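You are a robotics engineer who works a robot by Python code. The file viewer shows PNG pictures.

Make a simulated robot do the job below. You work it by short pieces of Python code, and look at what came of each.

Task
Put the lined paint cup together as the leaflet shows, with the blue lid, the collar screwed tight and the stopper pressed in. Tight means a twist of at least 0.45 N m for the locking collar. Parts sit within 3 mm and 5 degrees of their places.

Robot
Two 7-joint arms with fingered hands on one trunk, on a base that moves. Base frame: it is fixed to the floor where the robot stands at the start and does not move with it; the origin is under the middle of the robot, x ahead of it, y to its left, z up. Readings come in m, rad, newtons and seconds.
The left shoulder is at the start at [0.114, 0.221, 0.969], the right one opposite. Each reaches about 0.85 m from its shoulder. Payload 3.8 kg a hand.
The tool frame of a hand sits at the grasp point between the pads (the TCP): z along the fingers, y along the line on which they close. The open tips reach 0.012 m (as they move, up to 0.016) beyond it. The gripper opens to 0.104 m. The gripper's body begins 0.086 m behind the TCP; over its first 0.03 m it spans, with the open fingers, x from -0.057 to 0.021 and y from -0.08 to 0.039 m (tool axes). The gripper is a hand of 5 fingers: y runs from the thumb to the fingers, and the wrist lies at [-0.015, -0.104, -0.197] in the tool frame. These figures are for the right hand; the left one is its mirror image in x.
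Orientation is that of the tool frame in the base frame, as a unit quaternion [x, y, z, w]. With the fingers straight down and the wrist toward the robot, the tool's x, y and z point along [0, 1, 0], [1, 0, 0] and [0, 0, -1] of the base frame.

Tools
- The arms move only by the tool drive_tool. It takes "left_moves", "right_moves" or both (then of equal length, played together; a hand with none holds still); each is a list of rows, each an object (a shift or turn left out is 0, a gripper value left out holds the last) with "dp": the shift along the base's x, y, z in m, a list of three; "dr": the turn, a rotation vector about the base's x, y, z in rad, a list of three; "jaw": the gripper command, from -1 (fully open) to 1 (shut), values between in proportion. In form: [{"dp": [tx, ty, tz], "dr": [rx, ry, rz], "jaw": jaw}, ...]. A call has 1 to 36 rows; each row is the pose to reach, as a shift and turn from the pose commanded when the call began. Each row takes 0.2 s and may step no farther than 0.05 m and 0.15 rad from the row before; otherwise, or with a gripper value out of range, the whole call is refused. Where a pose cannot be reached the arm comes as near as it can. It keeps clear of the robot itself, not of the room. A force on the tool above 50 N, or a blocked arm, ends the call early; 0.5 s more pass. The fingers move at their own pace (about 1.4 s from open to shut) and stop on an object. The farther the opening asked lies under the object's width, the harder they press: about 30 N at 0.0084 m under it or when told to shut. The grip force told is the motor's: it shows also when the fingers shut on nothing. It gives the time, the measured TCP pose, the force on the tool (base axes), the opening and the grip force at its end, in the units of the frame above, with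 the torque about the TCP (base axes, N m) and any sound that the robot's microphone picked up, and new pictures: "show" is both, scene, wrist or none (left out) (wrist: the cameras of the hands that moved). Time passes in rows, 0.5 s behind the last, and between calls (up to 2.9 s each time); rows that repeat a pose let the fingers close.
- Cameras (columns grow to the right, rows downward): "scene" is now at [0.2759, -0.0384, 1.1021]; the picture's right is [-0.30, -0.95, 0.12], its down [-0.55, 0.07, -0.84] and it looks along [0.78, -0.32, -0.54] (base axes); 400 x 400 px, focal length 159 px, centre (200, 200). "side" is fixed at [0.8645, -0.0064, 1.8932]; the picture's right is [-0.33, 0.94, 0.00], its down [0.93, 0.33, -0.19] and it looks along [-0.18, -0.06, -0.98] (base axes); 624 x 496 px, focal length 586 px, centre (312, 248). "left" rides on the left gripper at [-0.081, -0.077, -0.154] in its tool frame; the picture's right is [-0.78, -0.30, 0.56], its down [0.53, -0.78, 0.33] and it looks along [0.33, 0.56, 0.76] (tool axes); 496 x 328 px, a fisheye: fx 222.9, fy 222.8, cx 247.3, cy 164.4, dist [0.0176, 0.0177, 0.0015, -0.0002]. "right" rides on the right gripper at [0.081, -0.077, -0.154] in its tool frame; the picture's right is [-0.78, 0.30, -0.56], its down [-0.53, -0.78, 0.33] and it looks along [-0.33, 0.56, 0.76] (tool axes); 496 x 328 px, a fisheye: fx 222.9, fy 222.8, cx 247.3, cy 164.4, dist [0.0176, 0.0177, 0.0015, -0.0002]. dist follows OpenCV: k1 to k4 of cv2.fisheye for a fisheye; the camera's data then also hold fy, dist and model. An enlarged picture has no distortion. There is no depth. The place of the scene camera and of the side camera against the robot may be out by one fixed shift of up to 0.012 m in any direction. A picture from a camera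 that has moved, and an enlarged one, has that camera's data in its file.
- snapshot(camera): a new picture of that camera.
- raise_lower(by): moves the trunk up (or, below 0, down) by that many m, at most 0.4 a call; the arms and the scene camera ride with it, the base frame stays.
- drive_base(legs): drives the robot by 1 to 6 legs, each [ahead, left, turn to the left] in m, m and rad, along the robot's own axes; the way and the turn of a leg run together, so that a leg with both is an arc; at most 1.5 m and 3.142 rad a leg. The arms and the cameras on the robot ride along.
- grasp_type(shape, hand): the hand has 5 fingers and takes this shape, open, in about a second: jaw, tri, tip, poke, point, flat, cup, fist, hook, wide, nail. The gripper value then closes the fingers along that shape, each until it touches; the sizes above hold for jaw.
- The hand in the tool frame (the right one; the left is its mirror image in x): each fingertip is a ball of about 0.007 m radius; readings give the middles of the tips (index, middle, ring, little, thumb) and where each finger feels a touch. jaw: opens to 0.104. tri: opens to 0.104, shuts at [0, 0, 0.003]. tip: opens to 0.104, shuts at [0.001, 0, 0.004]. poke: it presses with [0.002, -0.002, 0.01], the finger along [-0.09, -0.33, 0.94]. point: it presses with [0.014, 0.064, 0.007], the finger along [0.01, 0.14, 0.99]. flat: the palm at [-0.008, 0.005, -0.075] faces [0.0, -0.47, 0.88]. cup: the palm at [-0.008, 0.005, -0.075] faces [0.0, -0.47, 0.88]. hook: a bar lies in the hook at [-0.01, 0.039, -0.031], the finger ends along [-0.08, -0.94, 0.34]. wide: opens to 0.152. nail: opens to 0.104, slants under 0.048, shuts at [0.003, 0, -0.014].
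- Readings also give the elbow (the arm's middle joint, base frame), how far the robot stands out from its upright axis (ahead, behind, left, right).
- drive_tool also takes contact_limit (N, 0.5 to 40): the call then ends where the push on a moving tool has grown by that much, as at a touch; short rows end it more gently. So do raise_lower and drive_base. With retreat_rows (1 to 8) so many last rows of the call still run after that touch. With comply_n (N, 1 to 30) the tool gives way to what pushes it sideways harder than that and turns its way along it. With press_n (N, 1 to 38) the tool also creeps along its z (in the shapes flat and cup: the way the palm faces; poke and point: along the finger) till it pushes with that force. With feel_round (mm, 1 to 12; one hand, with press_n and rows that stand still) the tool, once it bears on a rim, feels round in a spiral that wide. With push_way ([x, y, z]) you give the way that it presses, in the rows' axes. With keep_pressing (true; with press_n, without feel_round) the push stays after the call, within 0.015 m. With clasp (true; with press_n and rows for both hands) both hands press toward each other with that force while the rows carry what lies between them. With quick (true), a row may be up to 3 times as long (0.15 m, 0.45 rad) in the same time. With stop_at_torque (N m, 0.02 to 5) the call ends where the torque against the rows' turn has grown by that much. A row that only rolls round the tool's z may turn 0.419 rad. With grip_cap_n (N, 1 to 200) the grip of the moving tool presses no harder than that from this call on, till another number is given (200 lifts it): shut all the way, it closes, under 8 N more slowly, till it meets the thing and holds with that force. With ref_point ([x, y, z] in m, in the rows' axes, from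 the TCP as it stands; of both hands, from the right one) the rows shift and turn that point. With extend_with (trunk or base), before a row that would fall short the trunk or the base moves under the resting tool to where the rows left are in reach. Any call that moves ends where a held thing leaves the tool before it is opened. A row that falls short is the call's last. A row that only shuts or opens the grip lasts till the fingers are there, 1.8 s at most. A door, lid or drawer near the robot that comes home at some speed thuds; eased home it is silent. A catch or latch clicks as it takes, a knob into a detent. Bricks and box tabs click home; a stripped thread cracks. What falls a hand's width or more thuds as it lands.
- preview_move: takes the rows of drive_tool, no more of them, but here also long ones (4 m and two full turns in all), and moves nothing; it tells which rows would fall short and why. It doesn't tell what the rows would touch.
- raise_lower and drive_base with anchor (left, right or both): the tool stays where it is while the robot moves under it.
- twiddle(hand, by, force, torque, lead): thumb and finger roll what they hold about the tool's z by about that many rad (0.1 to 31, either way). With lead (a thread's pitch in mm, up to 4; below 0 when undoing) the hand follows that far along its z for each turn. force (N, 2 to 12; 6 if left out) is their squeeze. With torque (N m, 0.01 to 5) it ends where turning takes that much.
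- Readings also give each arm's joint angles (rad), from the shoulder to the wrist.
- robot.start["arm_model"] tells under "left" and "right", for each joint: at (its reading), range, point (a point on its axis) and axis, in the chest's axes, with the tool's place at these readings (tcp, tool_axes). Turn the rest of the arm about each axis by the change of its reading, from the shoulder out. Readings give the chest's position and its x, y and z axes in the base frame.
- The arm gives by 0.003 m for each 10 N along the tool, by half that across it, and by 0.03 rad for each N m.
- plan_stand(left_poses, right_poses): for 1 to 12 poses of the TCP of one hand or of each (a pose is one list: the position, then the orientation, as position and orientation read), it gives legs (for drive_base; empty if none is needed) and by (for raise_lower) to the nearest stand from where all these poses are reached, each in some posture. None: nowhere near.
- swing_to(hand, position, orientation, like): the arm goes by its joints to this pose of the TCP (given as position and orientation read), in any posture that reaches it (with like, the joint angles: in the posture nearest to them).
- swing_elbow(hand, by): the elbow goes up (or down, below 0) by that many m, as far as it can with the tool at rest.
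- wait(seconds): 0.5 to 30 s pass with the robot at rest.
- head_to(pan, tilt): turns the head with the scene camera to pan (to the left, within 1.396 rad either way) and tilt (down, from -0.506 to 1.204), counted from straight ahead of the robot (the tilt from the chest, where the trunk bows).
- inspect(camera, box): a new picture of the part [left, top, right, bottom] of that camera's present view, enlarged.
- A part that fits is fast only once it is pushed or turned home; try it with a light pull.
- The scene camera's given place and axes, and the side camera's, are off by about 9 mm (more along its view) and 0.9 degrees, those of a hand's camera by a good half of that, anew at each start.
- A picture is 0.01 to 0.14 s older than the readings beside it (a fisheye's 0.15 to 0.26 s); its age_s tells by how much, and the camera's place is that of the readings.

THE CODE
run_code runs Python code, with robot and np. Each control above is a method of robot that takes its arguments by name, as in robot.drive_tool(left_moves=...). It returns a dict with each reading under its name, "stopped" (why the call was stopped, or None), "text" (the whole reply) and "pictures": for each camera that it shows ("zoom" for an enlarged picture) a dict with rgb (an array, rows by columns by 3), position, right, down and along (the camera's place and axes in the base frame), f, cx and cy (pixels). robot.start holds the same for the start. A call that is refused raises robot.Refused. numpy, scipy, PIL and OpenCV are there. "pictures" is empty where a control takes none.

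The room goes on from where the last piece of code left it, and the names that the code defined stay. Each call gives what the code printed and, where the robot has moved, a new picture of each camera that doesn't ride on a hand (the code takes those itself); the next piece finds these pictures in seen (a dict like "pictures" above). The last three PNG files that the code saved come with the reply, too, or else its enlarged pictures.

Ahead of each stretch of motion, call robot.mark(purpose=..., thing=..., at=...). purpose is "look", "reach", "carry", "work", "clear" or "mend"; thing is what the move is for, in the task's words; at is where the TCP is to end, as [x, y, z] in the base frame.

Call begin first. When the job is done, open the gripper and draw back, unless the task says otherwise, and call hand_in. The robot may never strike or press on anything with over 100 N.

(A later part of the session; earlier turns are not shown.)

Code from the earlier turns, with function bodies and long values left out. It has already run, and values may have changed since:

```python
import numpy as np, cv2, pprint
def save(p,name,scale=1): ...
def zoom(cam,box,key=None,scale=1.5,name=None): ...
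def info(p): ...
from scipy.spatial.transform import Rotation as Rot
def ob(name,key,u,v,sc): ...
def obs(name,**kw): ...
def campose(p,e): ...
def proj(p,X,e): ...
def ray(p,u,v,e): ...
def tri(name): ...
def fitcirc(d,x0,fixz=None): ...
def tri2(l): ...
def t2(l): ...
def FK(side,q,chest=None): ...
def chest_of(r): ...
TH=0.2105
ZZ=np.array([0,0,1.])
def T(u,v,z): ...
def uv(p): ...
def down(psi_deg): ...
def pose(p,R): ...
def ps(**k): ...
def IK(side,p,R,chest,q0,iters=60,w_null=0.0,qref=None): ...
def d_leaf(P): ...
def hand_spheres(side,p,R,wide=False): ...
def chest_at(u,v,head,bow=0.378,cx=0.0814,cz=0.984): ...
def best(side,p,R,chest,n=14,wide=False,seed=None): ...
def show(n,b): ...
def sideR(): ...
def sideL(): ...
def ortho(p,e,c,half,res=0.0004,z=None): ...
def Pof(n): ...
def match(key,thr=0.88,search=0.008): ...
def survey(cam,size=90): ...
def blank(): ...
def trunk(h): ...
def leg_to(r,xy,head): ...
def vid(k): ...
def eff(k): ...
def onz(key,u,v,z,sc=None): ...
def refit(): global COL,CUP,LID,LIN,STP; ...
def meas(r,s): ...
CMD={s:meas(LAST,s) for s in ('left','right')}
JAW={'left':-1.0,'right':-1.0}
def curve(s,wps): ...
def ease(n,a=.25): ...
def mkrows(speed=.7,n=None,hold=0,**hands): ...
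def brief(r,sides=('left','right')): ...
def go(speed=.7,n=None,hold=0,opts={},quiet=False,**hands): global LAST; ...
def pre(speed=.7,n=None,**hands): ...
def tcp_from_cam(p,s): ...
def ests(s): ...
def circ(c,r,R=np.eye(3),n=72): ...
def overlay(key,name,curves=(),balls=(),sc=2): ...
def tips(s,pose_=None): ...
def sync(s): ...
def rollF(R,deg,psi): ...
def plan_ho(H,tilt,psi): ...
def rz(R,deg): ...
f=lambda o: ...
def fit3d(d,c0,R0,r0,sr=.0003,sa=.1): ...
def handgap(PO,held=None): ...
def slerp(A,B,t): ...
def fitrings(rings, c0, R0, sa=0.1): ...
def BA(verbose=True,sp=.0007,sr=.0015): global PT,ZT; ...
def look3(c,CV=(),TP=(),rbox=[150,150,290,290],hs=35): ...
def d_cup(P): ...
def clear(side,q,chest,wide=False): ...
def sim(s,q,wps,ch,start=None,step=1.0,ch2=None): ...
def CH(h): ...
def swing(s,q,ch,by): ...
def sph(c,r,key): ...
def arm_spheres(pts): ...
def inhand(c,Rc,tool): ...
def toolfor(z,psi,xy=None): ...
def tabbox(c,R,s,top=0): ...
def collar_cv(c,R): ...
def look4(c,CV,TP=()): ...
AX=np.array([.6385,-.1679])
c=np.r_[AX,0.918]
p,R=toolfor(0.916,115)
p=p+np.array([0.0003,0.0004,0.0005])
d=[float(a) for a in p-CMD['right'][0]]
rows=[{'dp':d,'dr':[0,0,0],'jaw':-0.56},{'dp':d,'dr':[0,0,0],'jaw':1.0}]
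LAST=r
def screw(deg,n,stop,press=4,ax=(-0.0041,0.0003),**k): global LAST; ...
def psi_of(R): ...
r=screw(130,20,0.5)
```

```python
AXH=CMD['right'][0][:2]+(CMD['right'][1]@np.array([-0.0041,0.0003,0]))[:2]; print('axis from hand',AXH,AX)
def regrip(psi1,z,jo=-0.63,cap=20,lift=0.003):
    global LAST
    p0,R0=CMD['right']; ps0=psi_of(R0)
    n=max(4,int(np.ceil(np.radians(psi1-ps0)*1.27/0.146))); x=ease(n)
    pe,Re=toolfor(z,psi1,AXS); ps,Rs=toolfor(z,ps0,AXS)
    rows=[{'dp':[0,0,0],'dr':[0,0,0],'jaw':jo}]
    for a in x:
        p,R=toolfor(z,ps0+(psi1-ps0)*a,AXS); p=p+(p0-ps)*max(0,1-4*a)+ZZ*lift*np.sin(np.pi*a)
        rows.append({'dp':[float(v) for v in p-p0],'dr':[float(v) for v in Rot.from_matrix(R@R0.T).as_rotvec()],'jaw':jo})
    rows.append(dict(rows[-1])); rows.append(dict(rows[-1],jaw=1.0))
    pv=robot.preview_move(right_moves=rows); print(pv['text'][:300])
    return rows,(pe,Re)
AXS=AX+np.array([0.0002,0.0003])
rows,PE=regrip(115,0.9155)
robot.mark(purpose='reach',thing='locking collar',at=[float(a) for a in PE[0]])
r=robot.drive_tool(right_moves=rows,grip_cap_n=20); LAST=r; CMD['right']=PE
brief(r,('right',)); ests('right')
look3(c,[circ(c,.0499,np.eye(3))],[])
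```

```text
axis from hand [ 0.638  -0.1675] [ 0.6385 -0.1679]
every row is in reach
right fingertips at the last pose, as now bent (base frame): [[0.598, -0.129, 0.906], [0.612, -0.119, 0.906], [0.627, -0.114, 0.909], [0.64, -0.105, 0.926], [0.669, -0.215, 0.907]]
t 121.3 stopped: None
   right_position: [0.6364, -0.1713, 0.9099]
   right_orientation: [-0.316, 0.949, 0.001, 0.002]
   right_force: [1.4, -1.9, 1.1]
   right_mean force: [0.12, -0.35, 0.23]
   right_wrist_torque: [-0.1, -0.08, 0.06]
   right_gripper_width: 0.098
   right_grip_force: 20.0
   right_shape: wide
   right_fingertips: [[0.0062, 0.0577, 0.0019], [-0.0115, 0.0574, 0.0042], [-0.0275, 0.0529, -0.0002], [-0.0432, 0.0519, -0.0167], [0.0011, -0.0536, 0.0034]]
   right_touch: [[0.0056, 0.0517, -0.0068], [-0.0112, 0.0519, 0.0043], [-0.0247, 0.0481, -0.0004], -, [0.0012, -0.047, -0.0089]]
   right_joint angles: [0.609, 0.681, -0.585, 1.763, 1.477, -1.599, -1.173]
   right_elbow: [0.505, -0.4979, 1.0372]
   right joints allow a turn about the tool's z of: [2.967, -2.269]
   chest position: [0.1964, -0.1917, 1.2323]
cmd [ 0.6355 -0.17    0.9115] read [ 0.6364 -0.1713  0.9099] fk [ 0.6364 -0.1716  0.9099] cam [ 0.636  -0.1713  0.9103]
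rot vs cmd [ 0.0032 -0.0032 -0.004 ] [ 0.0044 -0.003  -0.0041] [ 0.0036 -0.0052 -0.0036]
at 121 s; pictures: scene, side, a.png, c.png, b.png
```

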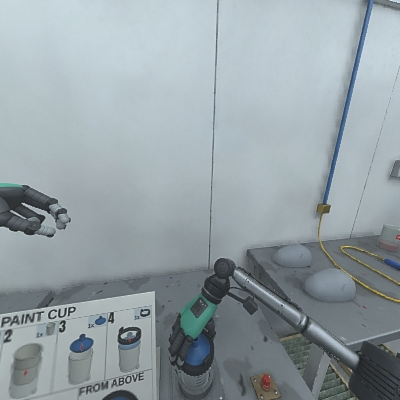

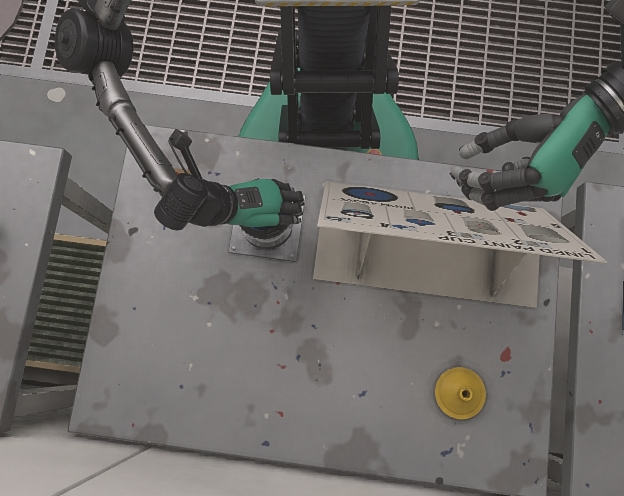

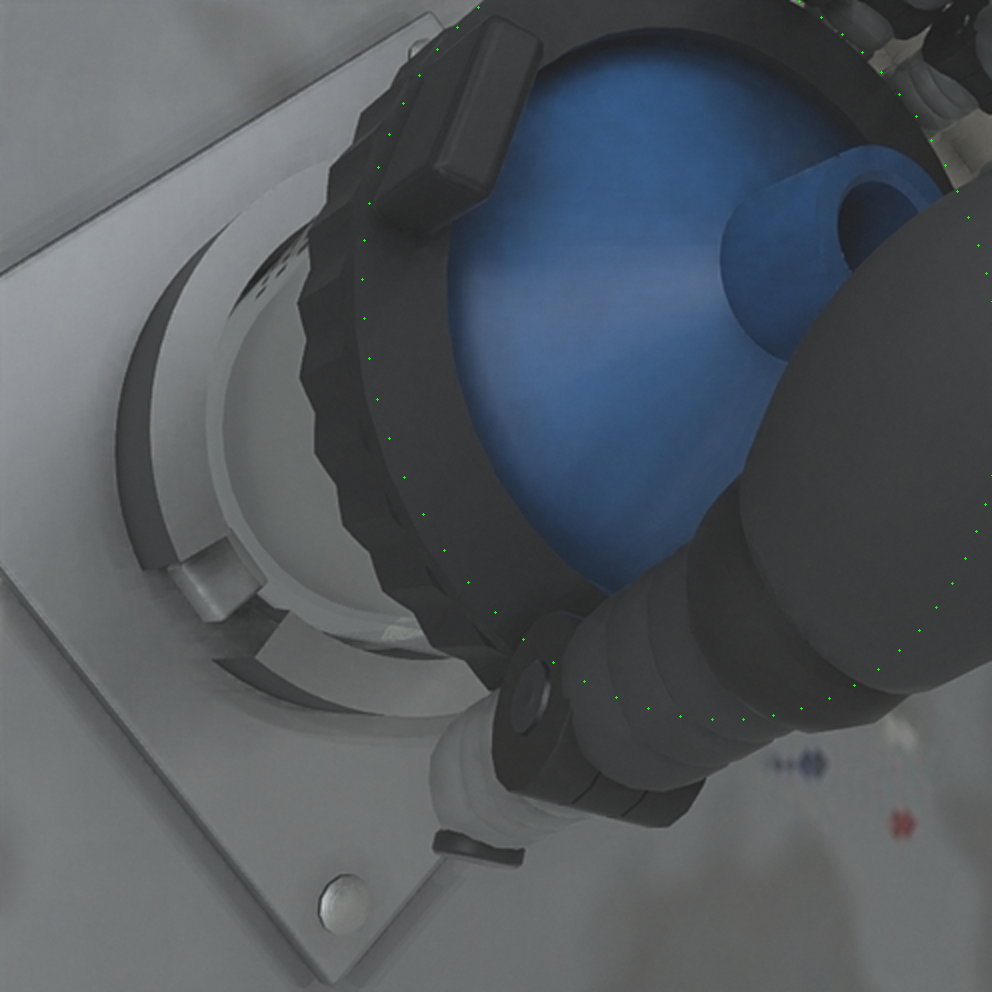

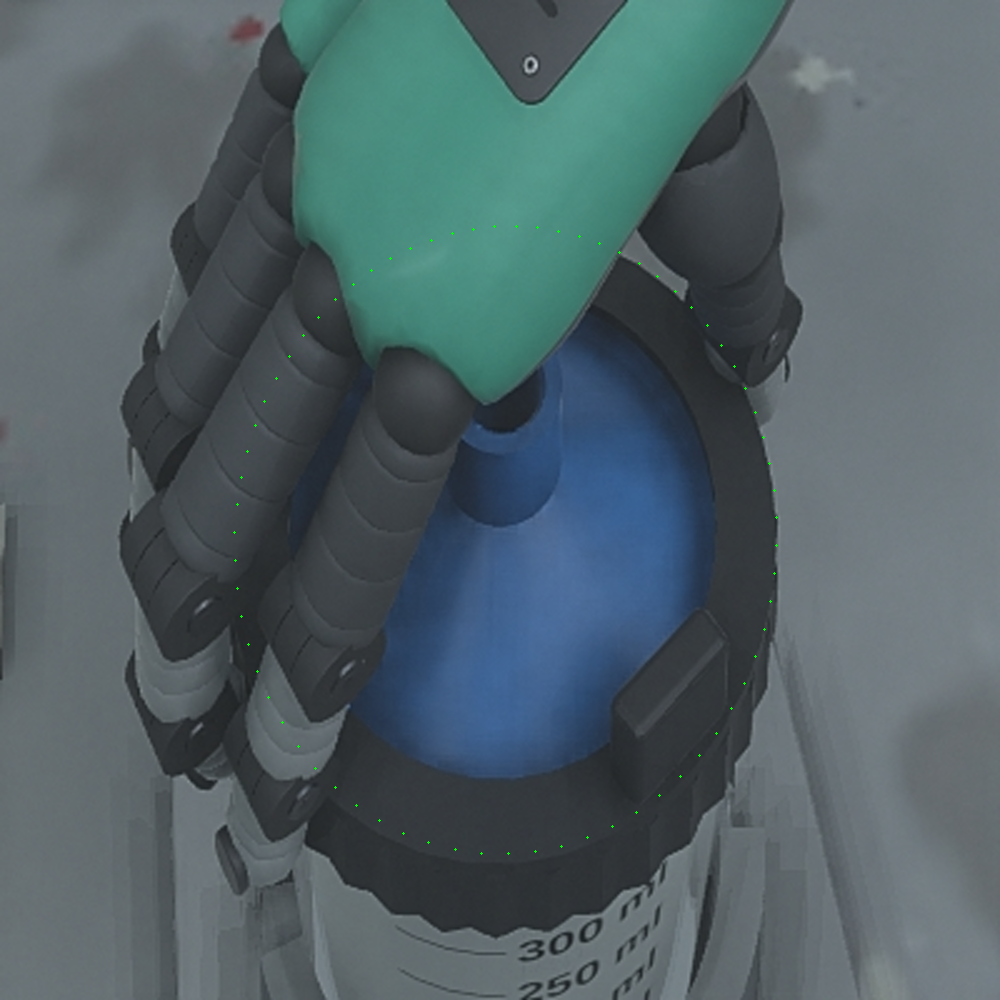

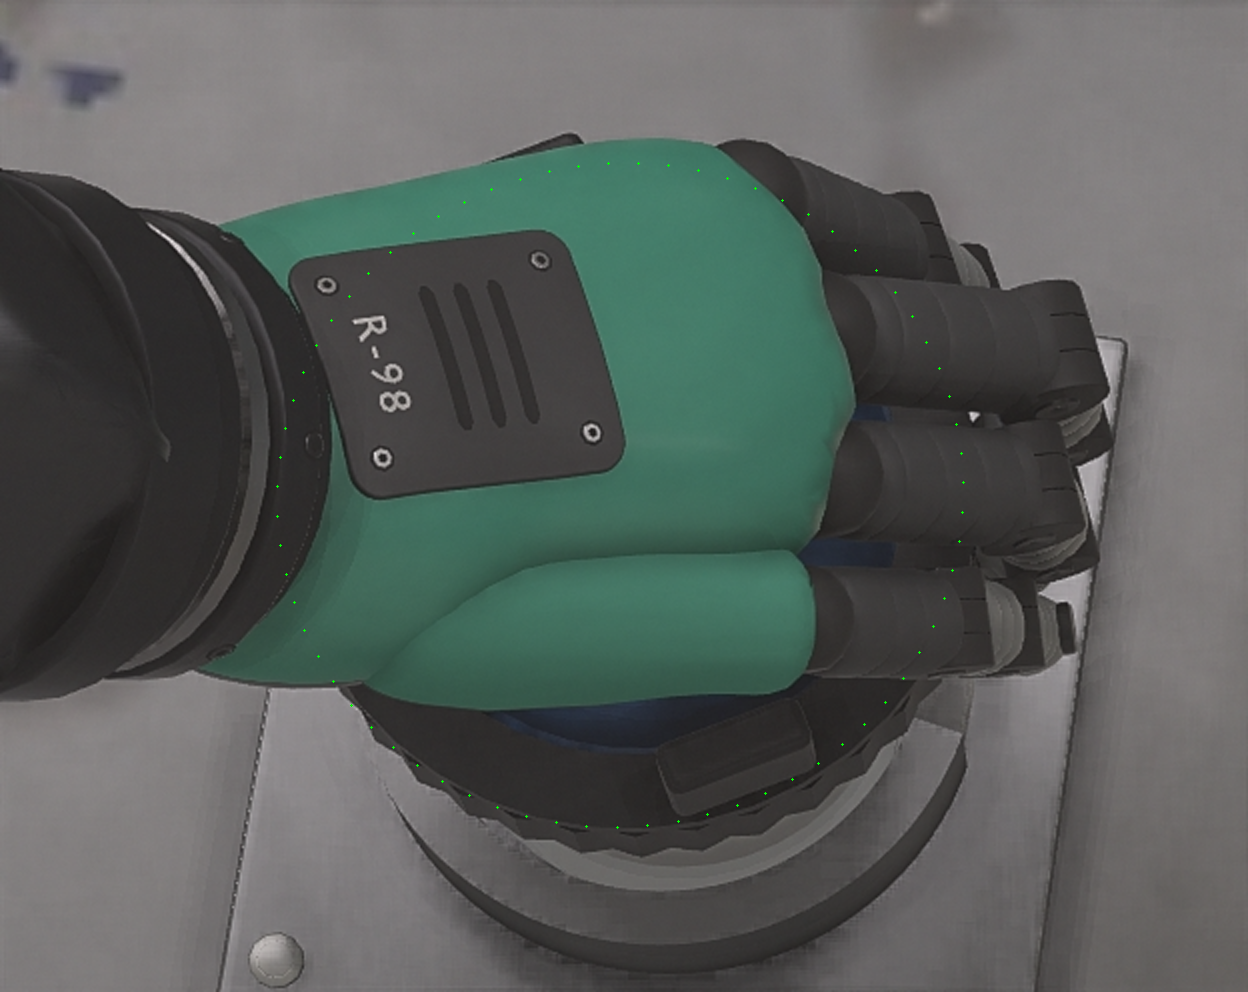

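```python
sync('right')
robot.mark(purpose='work',thing='locking collar',at=[float(a) for a in toolfor(0.913,-15)[0]])
r=screw(130,24,0.25,ax=(-0.004,0.0018))
look3(c,[circ(c,.0499,np.eye(3))],[])
```

```text
t 126.5 stopped: None
   right_position: [0.6346, -0.1623, 0.9104]
   right_orientation: [0.727, 0.686, 0.004, 0.003]
   right_force: [-0.4, -1.4, 3.4]
   right_wrist_torque: [-0.03, -0.04, 0.06]
   right_gripper_width: 0.0981
   right_grip_force: 20.4
   right_shape: wide
   right_fingertips: [[0.005, 0.0585, 0.0032], [-0.0115, 0.0574, 0.0042], [-0.0285, 0.0521, 0.0007], [-0.0427, 0.053, -0.0172], [-0.0004, -0.053, 0.0026]]
   right_touch: [[0.0044, 0.0515, -0.0068], [-0.0112, 0.0522, 0.0039], [-0.0256, 0.0485, -0.0004], -, [0.0007, -0.0467, -0.0065]]
   right_joint angles: [0.243, 0.37, -0.611, 2.222, -0.162, -1.817, 1.005]
   right_elbow: [0.4069, -0.4432, 0.9618]
   right joints allow a turn about the tool's z of: [0.698, -4.538]
   chest position: [0.1958, -0.1913, 1.2323]
psi -15.308617246872641 [ 0.6354 -0.1622  0.9098]
at 126 s; pictures: scene, side, a.png, c.png, b.png
```

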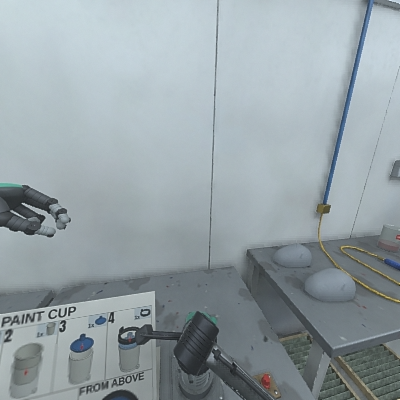

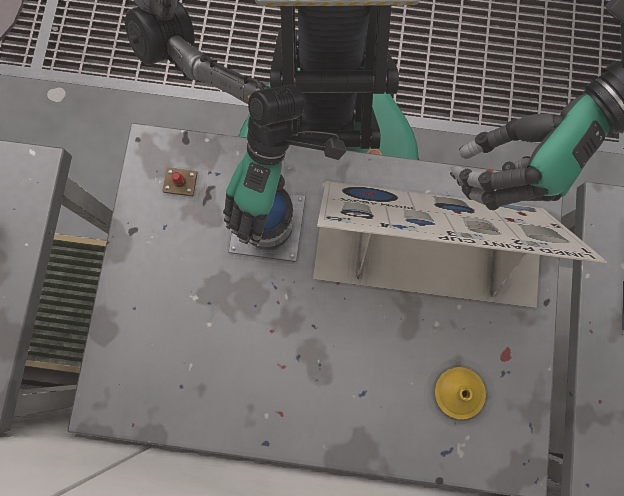

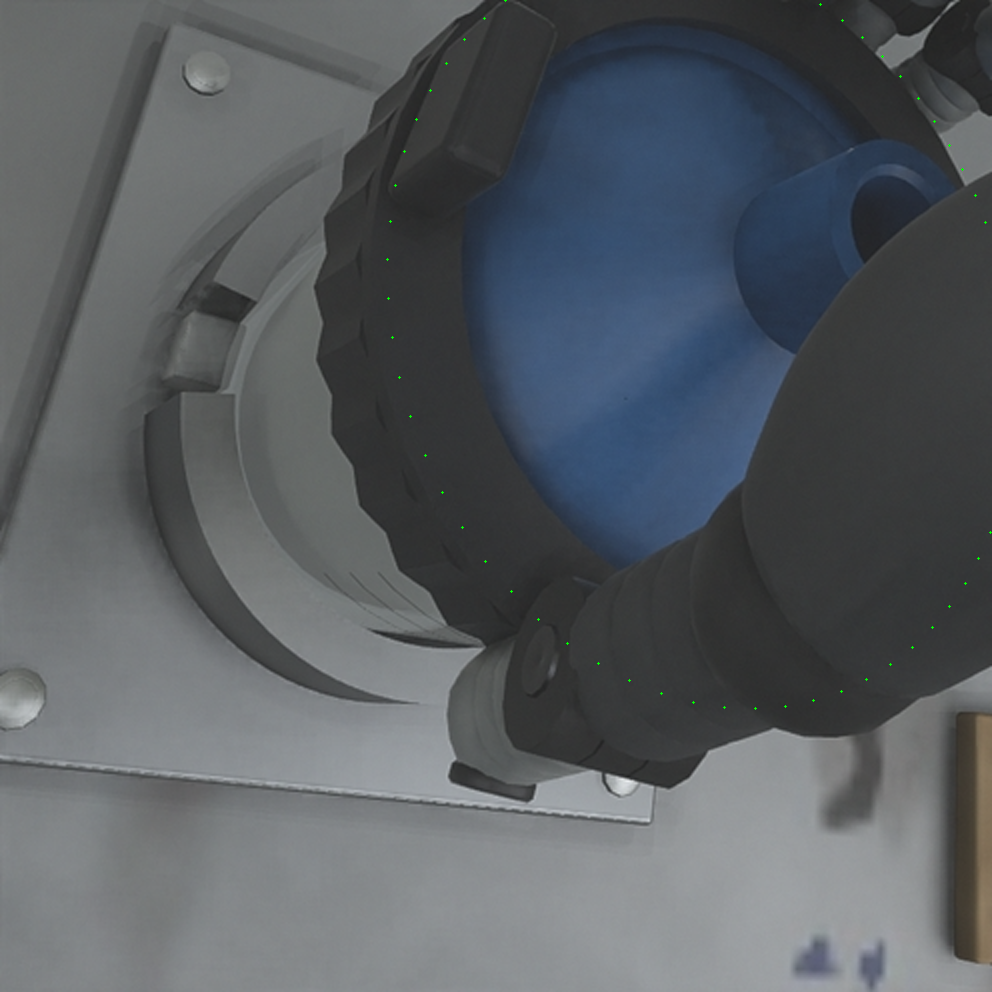

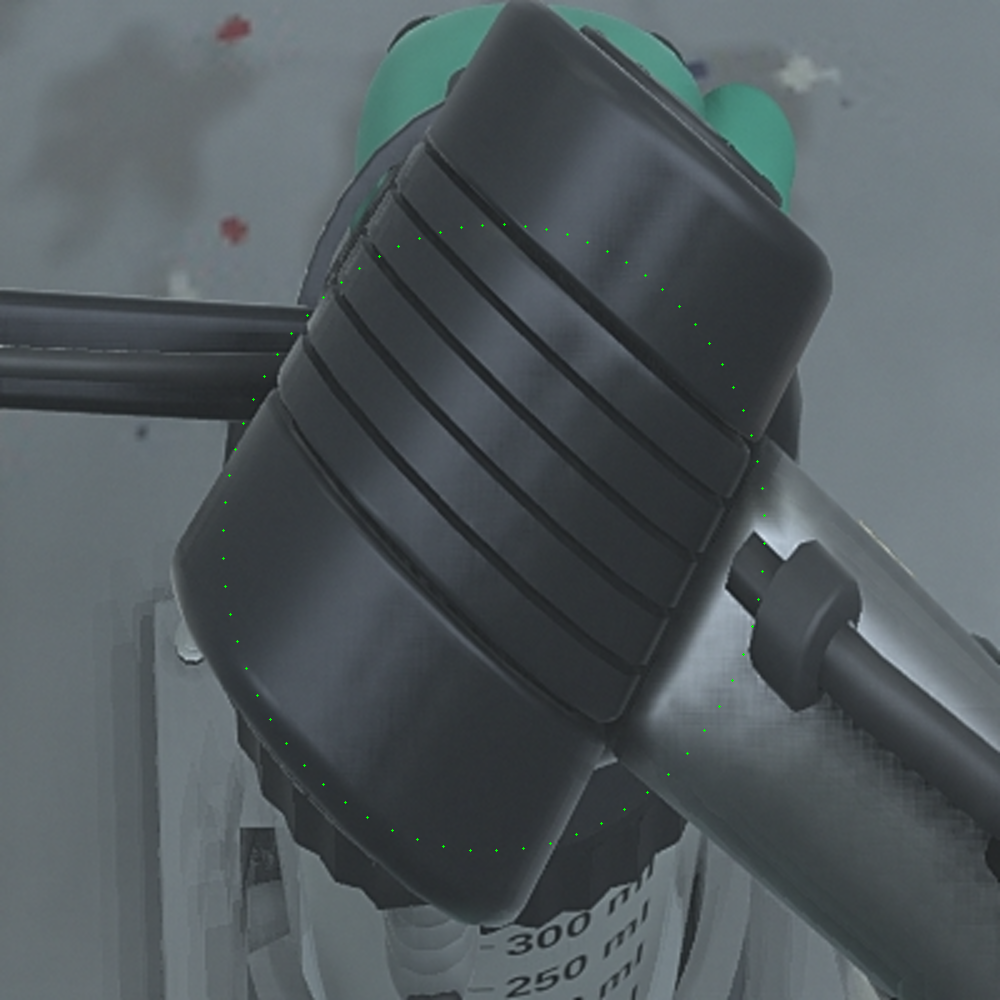

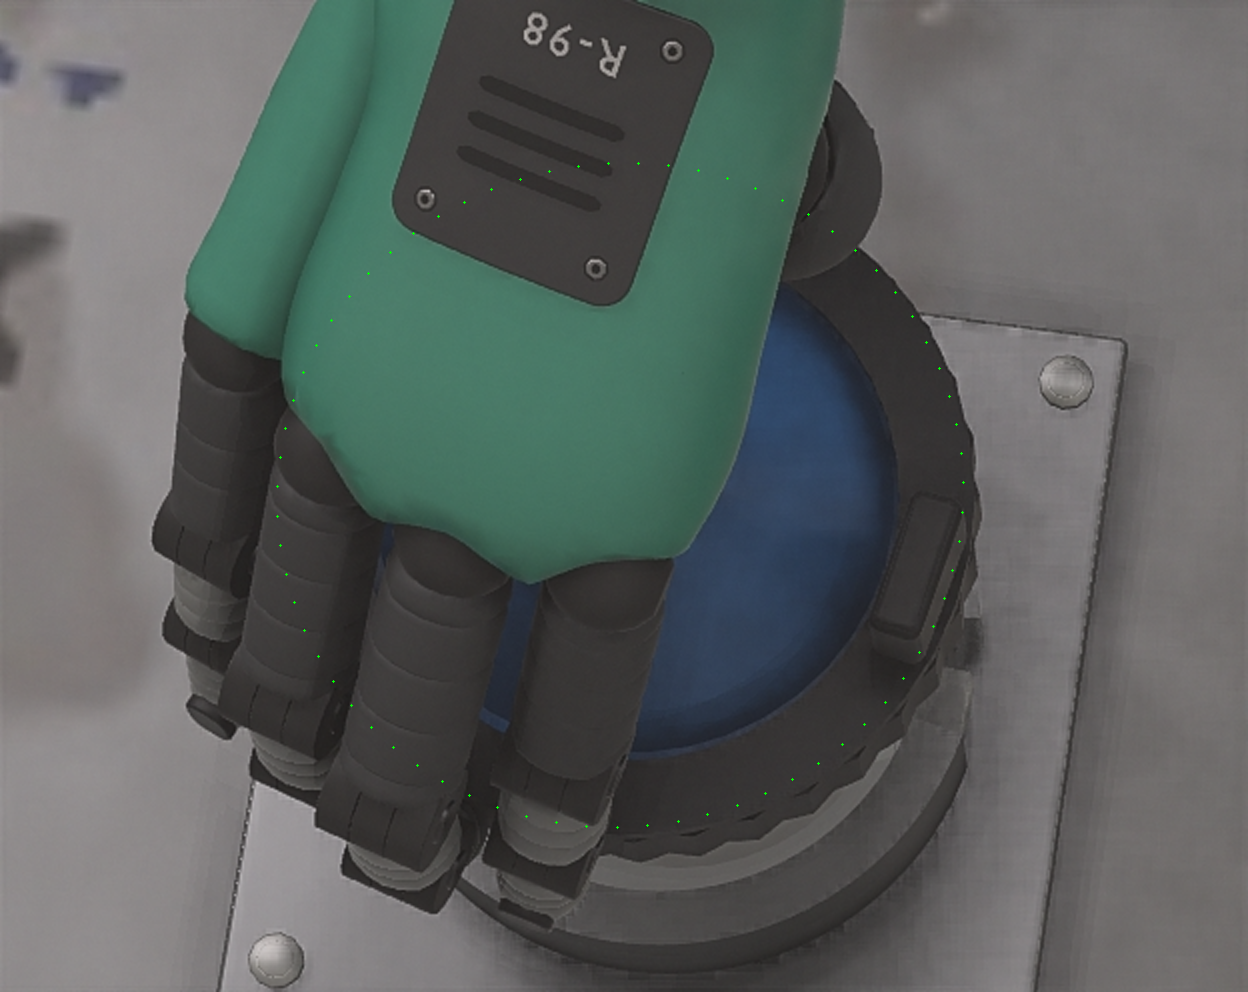

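```python
AXS=AX+np.array([0.0,0.0005])
rows,PE=regrip(115,0.9145)
robot.mark(purpose='reach',thing='locking collar',at=[float(a) for a in PE[0]])
r=robot.drive_tool(right_moves=rows,grip_cap_n=20); LAST=r; CMD['right']=PE
brief(r,('right',)); ests('right')
look3(c,[circ(c,.0499,np.eye(3))],[])
```

```text
every row is in reach
right fingertips at the last pose, as now bent (base frame): [[0.597, -0.127, 0.905], [0.61, -0.118, 0.904], [0.627, -0.112, 0.908], [0.638, -0.102, 0.925], [0.667, -0.213, 0.906]]
t 134.3 stopped: None
   right_position: [0.6354, -0.1701, 0.9095]
   right_orientation: [-0.318, 0.948, -0.003, 0.004]
   right_force: [0.6, -2.1, 2.7]
   right_mean force: [-0.04, -0.22, 0.48]
   right_wrist_torque: [-0.11, -0.06, -0.01]
   right_gripper_width: 0.0995
   right_grip_force: 20.4
   right_shape: wide
   right_fingertips: [[0.0066, 0.058, 0.0027], [-0.0108, 0.0566, 0.0038], [-0.0279, 0.0528, -0.0002], [-0.0431, 0.0523, -0.016], [-0.0003, -0.0562, 0.0023]]
   right_touch: [[0.0063, 0.0515, -0.0068], [-0.0095, 0.0508, 0.0043], -, -, [0.0005, -0.0477, -0.0062]]
   right_joint angles: [0.62, 0.682, -0.597, 1.761, 1.473, -1.599, -1.171]
   right_elbow: [0.5065, -0.494, 1.0424]
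   right joints allow a turn about the tool's z of: [2.967, -2.269]
   chest position: [0.1961, -0.1914, 1.2324]
cmd [ 0.6353 -0.1698  0.9105] read [ 0.6354 -0.1701  0.9095] fk [ 0.6372 -0.1709  0.9101] cam [ 0.6365 -0.1697  0.9105]
rot vs cmd [-0.0031 -0.0095  0.0005] [-0.0038 -0.0096 -0.0007] [-0.0046 -0.0101  0.0002]
at 134 s; pictures: scene, side, a.png, c.png, b.png
```

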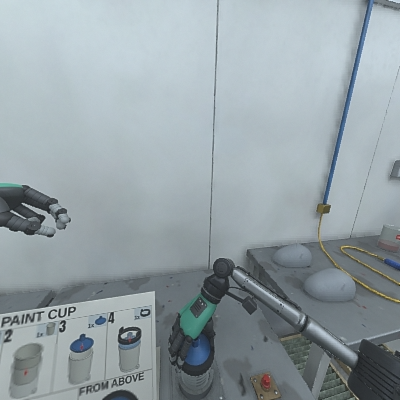

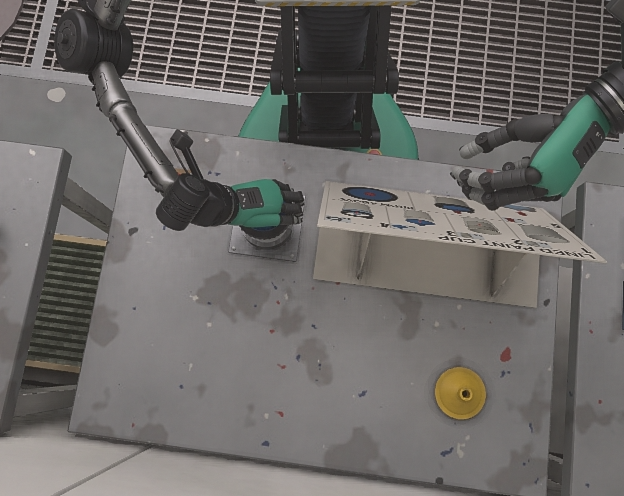

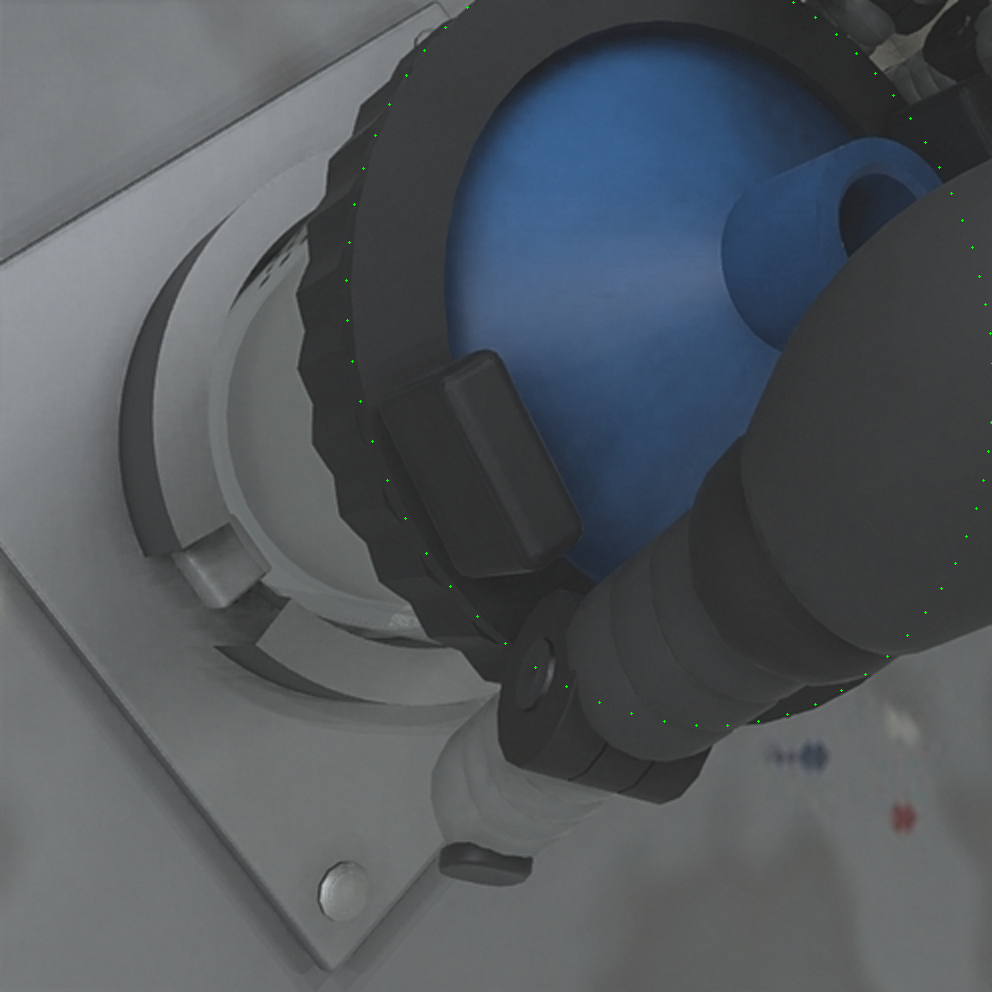

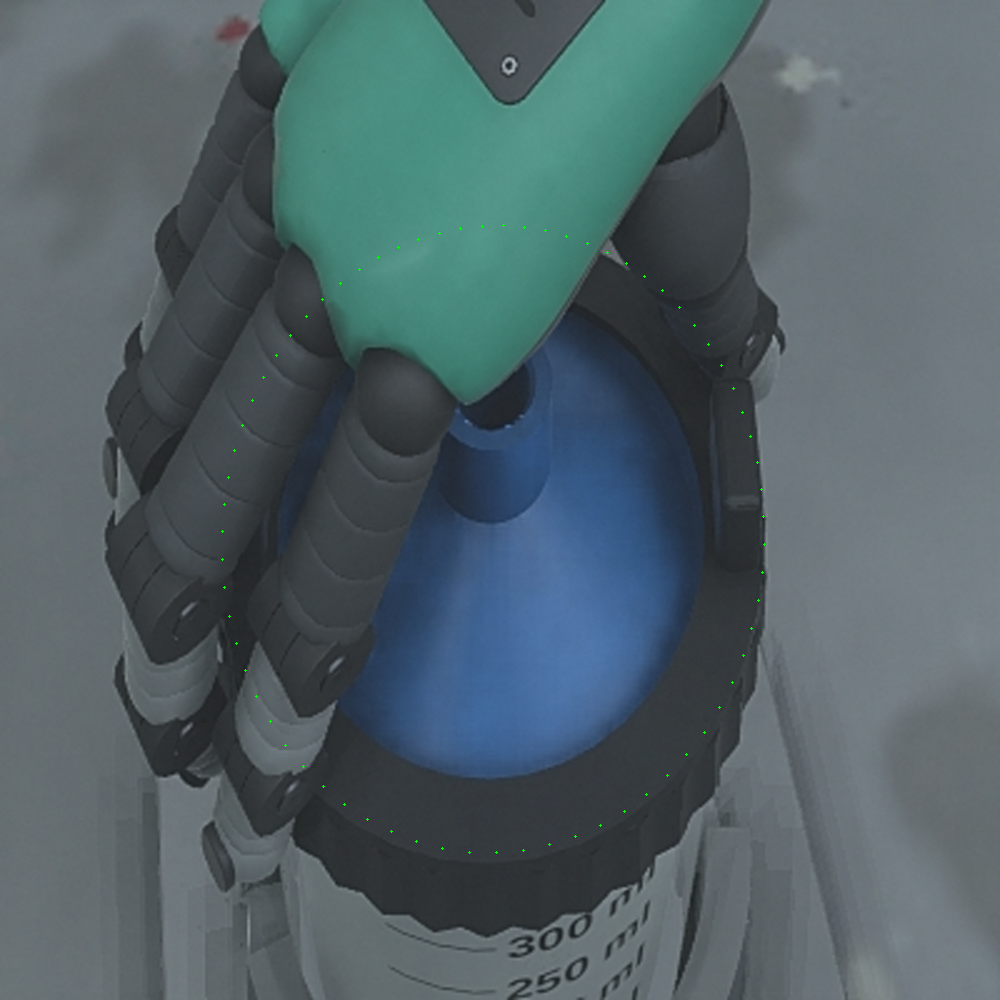

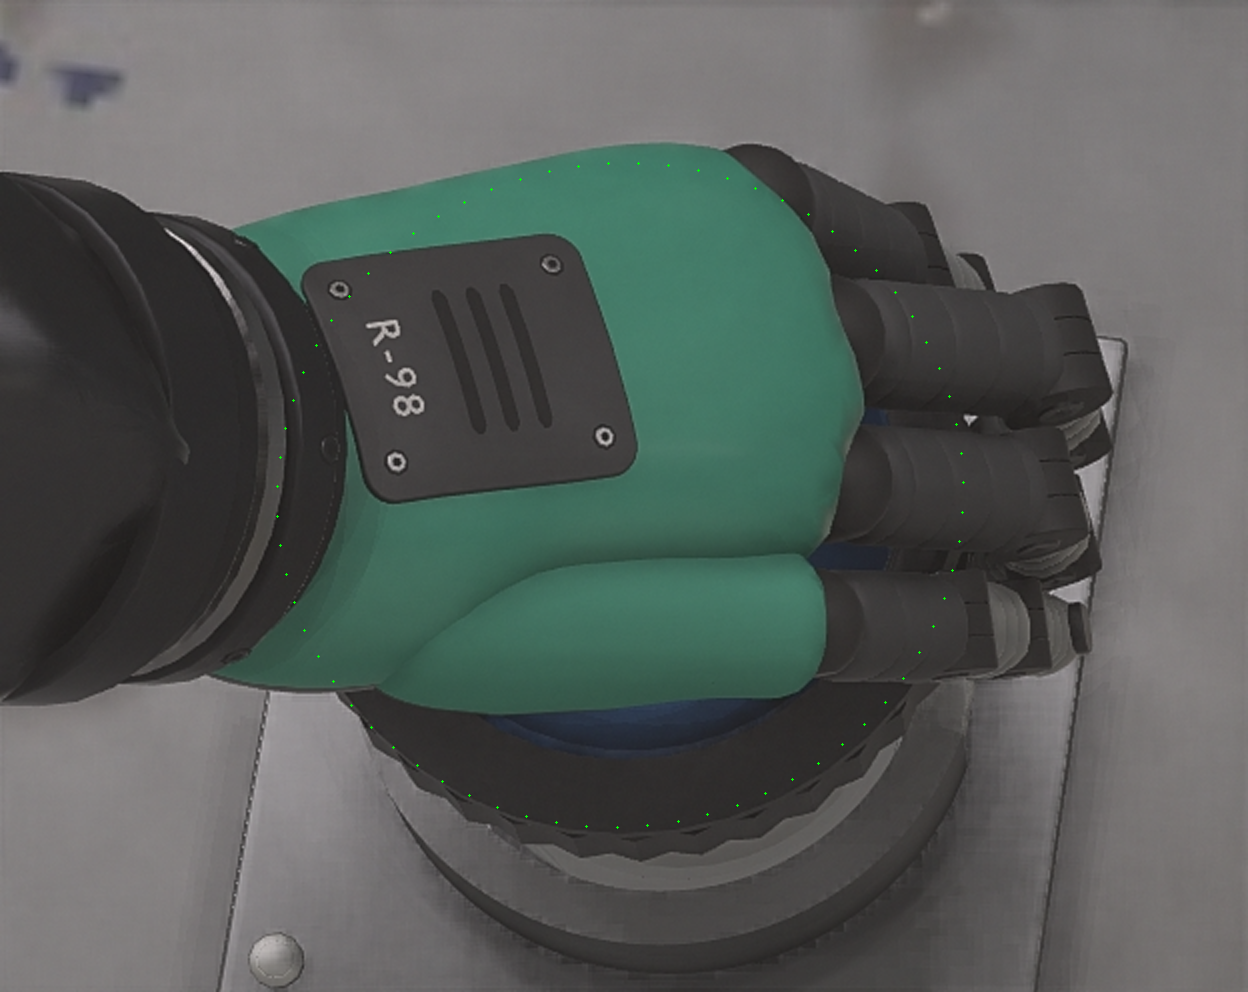

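```python
sync('right')
robot.mark(purpose='work',thing='locking collar',at=[float(a) for a in toolfor(0.913,-15)[0]])
r=screw(130,32,0.35,ax=(-0.0035,0.001))
look3(c,[circ(c,.0499,np.eye(3))],[])
```

```text
t 141.1 stopped: None
   right_position: [0.637, -0.1643, 0.9085]
   right_orientation: [0.724, 0.69, -0.002, 0.0]
   right_force: [-1.3, -1.8, 3.4]
   right_wrist_torque: [0.0, 0.05, 0.12]
   right_gripper_width: 0.0984
   right_grip_force: 19.9
   right_shape: wide
   right_fingertips: [[0.0051, 0.0561, 0.0029], [-0.0109, 0.0547, 0.0038], [-0.0285, 0.0502, 0.001], [-0.0418, 0.0496, -0.015], [-0.0003, -0.0562, 0.0023]]
   right_touch: [[0.0049, 0.0497, -0.0067], [-0.0101, 0.0512, 0.0042], [-0.0259, 0.046, 0.0009], -, [-0.0003, -0.049, -0.0062]]
   right_joint angles: [0.257, 0.379, -0.609, 2.215, -0.134, -1.819, 1.002]
   right_elbow: [0.4147, -0.446, 0.9624]
   right joints allow a turn about the tool's z of: [0.698, -4.538]
   chest position: [0.1942, -0.192, 1.2322]
psi -14.729095254771313 [ 0.6369 -0.1641  0.9091]
at 141 s; pictures: scene, side, a.png, c.png, b.png
```

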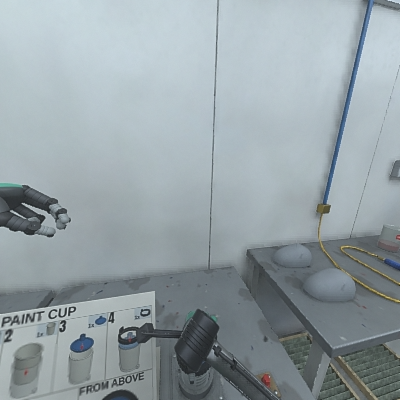

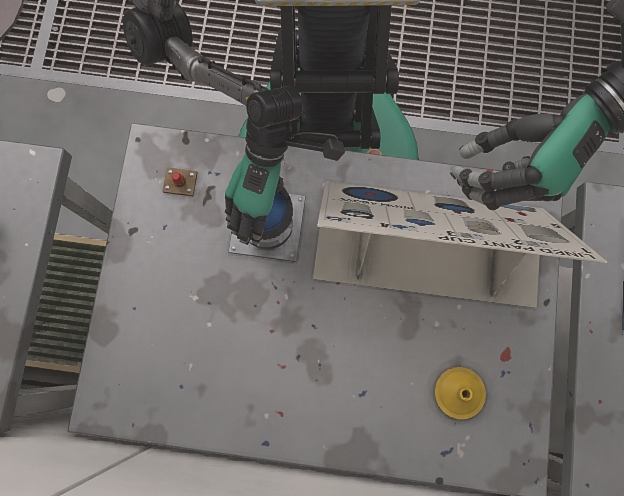

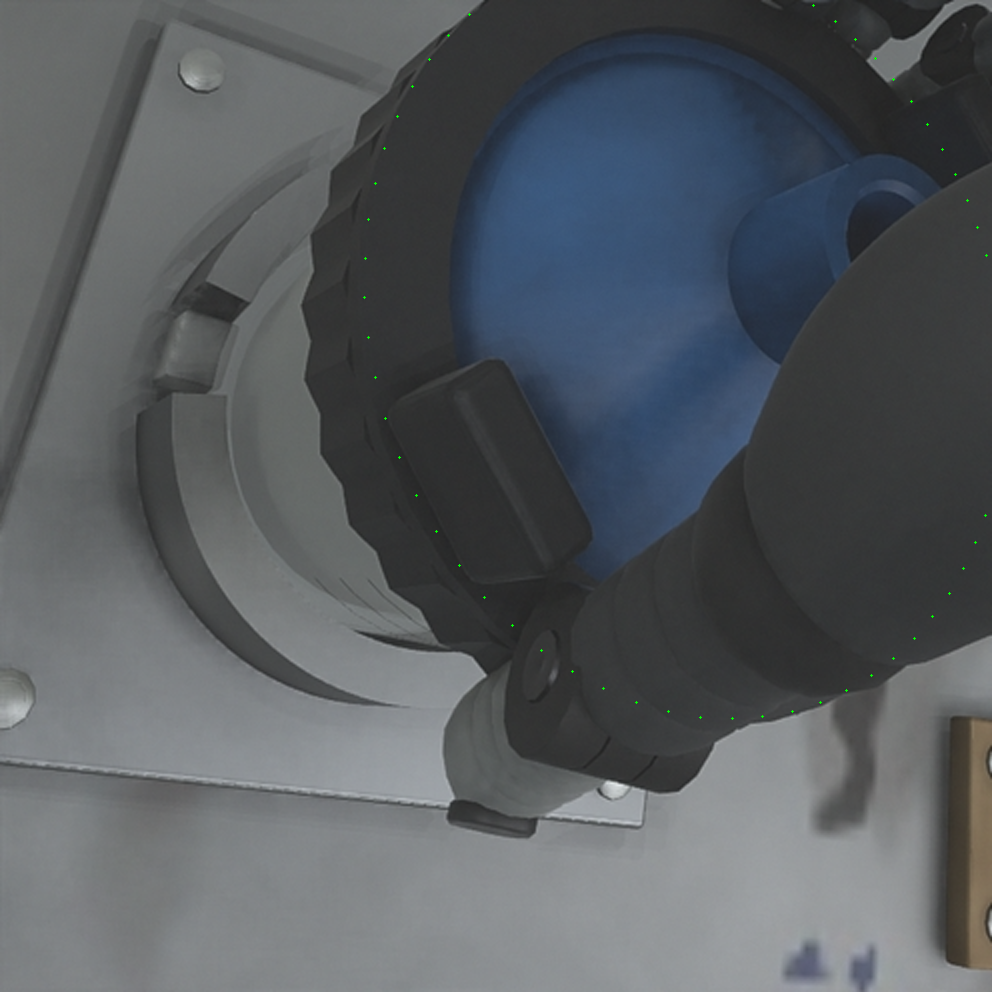

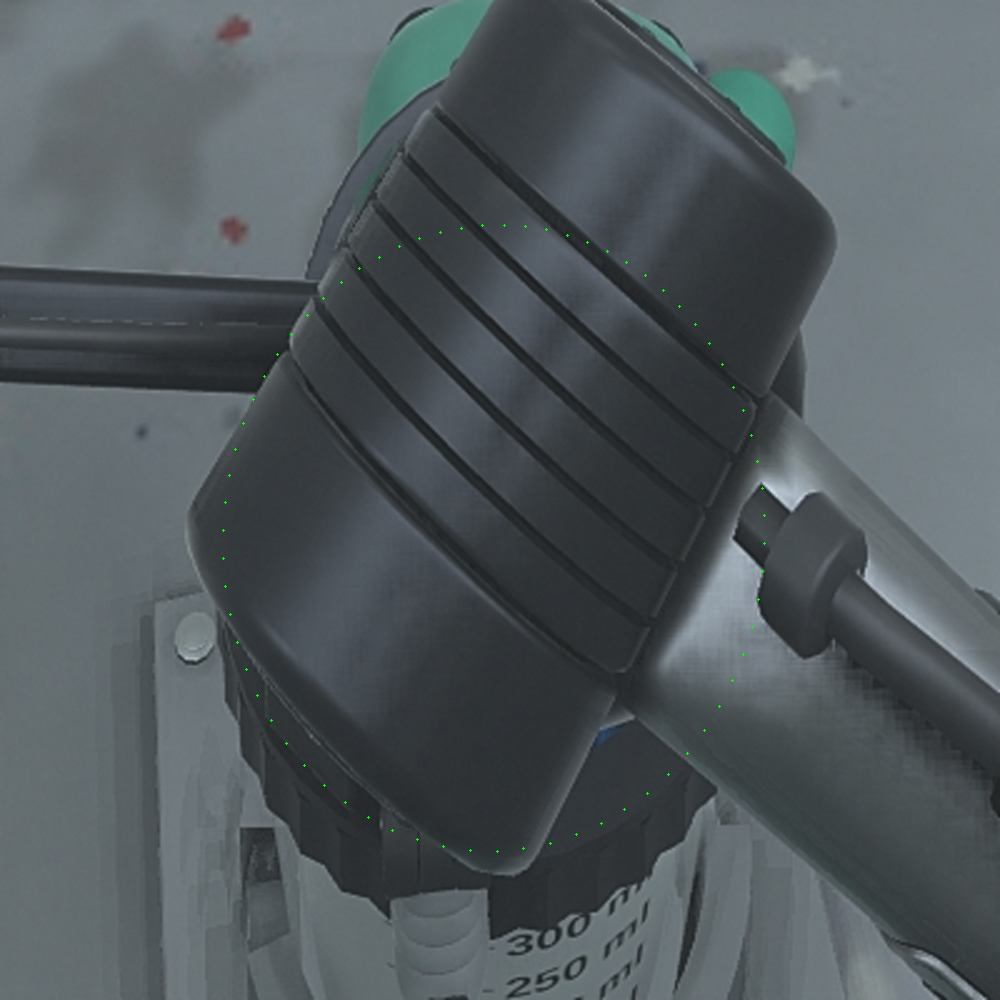

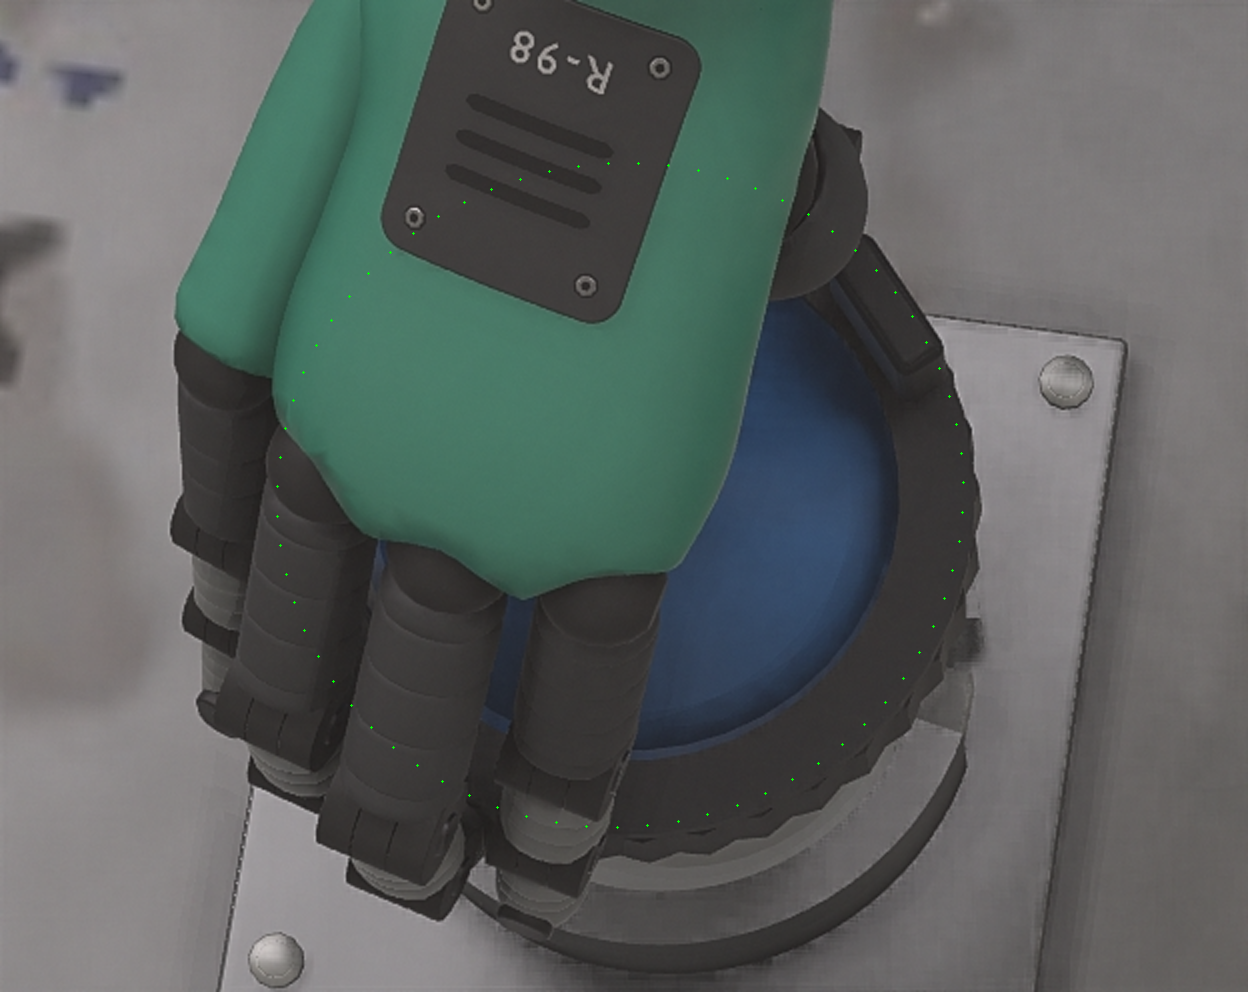

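```python
rows,PE=regrip(88,0.9135)
robot.mark(purpose='reach',thing='locking collar',at=[float(a) for a in PE[0]])
r=robot.drive_tool(right_moves=rows,grip_cap_n=24); LAST=r; CMD['right']=PE
brief(r,('right',)); ests('right')
c=np.r_[AX,0.915]
look3(c,[circ(c,.0499,np.eye(3))],[])
```

```text
every row is in reach
right fingertips at the last pose, as now bent (base frame): [[0.62, -0.112, 0.905], [0.636, -0.112, 0.904], [0.654, -0.113, 0.907], [0.668, -0.111, 0.923], [0.644, -0.223, 0.905]]
t 148.4 stopped: None
   right_position: [0.6351, -0.1687, 0.9095]
   right_orientation: [-0.086, 0.996, -0.003, 0.003]
   right_force: [0.2, -2.4, 5.3]
   right_mean force: [0.07, -0.38, 0.85]
   right_wrist_torque: [-0.2, -0.05, 0.04]
   right_gripper_width: 0.0971
   right_grip_force: 12.8
   right_shape: wide
   right_fingertips: [[0.006, 0.0564, 0.0029], [-0.0109, 0.0547, 0.0038], [-0.0263, 0.0517, 0.0009], [-0.0423, 0.0487, -0.0147], [-0.0001, -0.0577, 0.0021]]
   right_touch: [[0.0054, 0.0506, -0.0077], [-0.0107, 0.0502, 0.0041], -, -, [0.0014, -0.0499, -0.0059]]
   right_joint angles: [0.456, 0.766, -0.511, 1.958, 1.304, -1.356, -0.721]
   right_elbow: [0.4751, -0.5266, 1.0375]
   right joints allow a turn about the tool's z of: [2.443, -2.793]
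   chest position: [0.1943, -0.1921, 1.2323]
cmd [ 0.6346 -0.1681  0.9095] read [ 0.6351 -0.1687  0.9095] fk [ 0.6346 -0.1688  0.9094] cam [ 0.6339 -0.1681  0.9096]
rot vs cmd [-0.0055 -0.0065 -0.0033] [-0.0045 -0.0069 -0.0022] [-0.0054 -0.007  -0.0021]
at 148 s; pictures: scene, side, a.png, c.png, b.png
```

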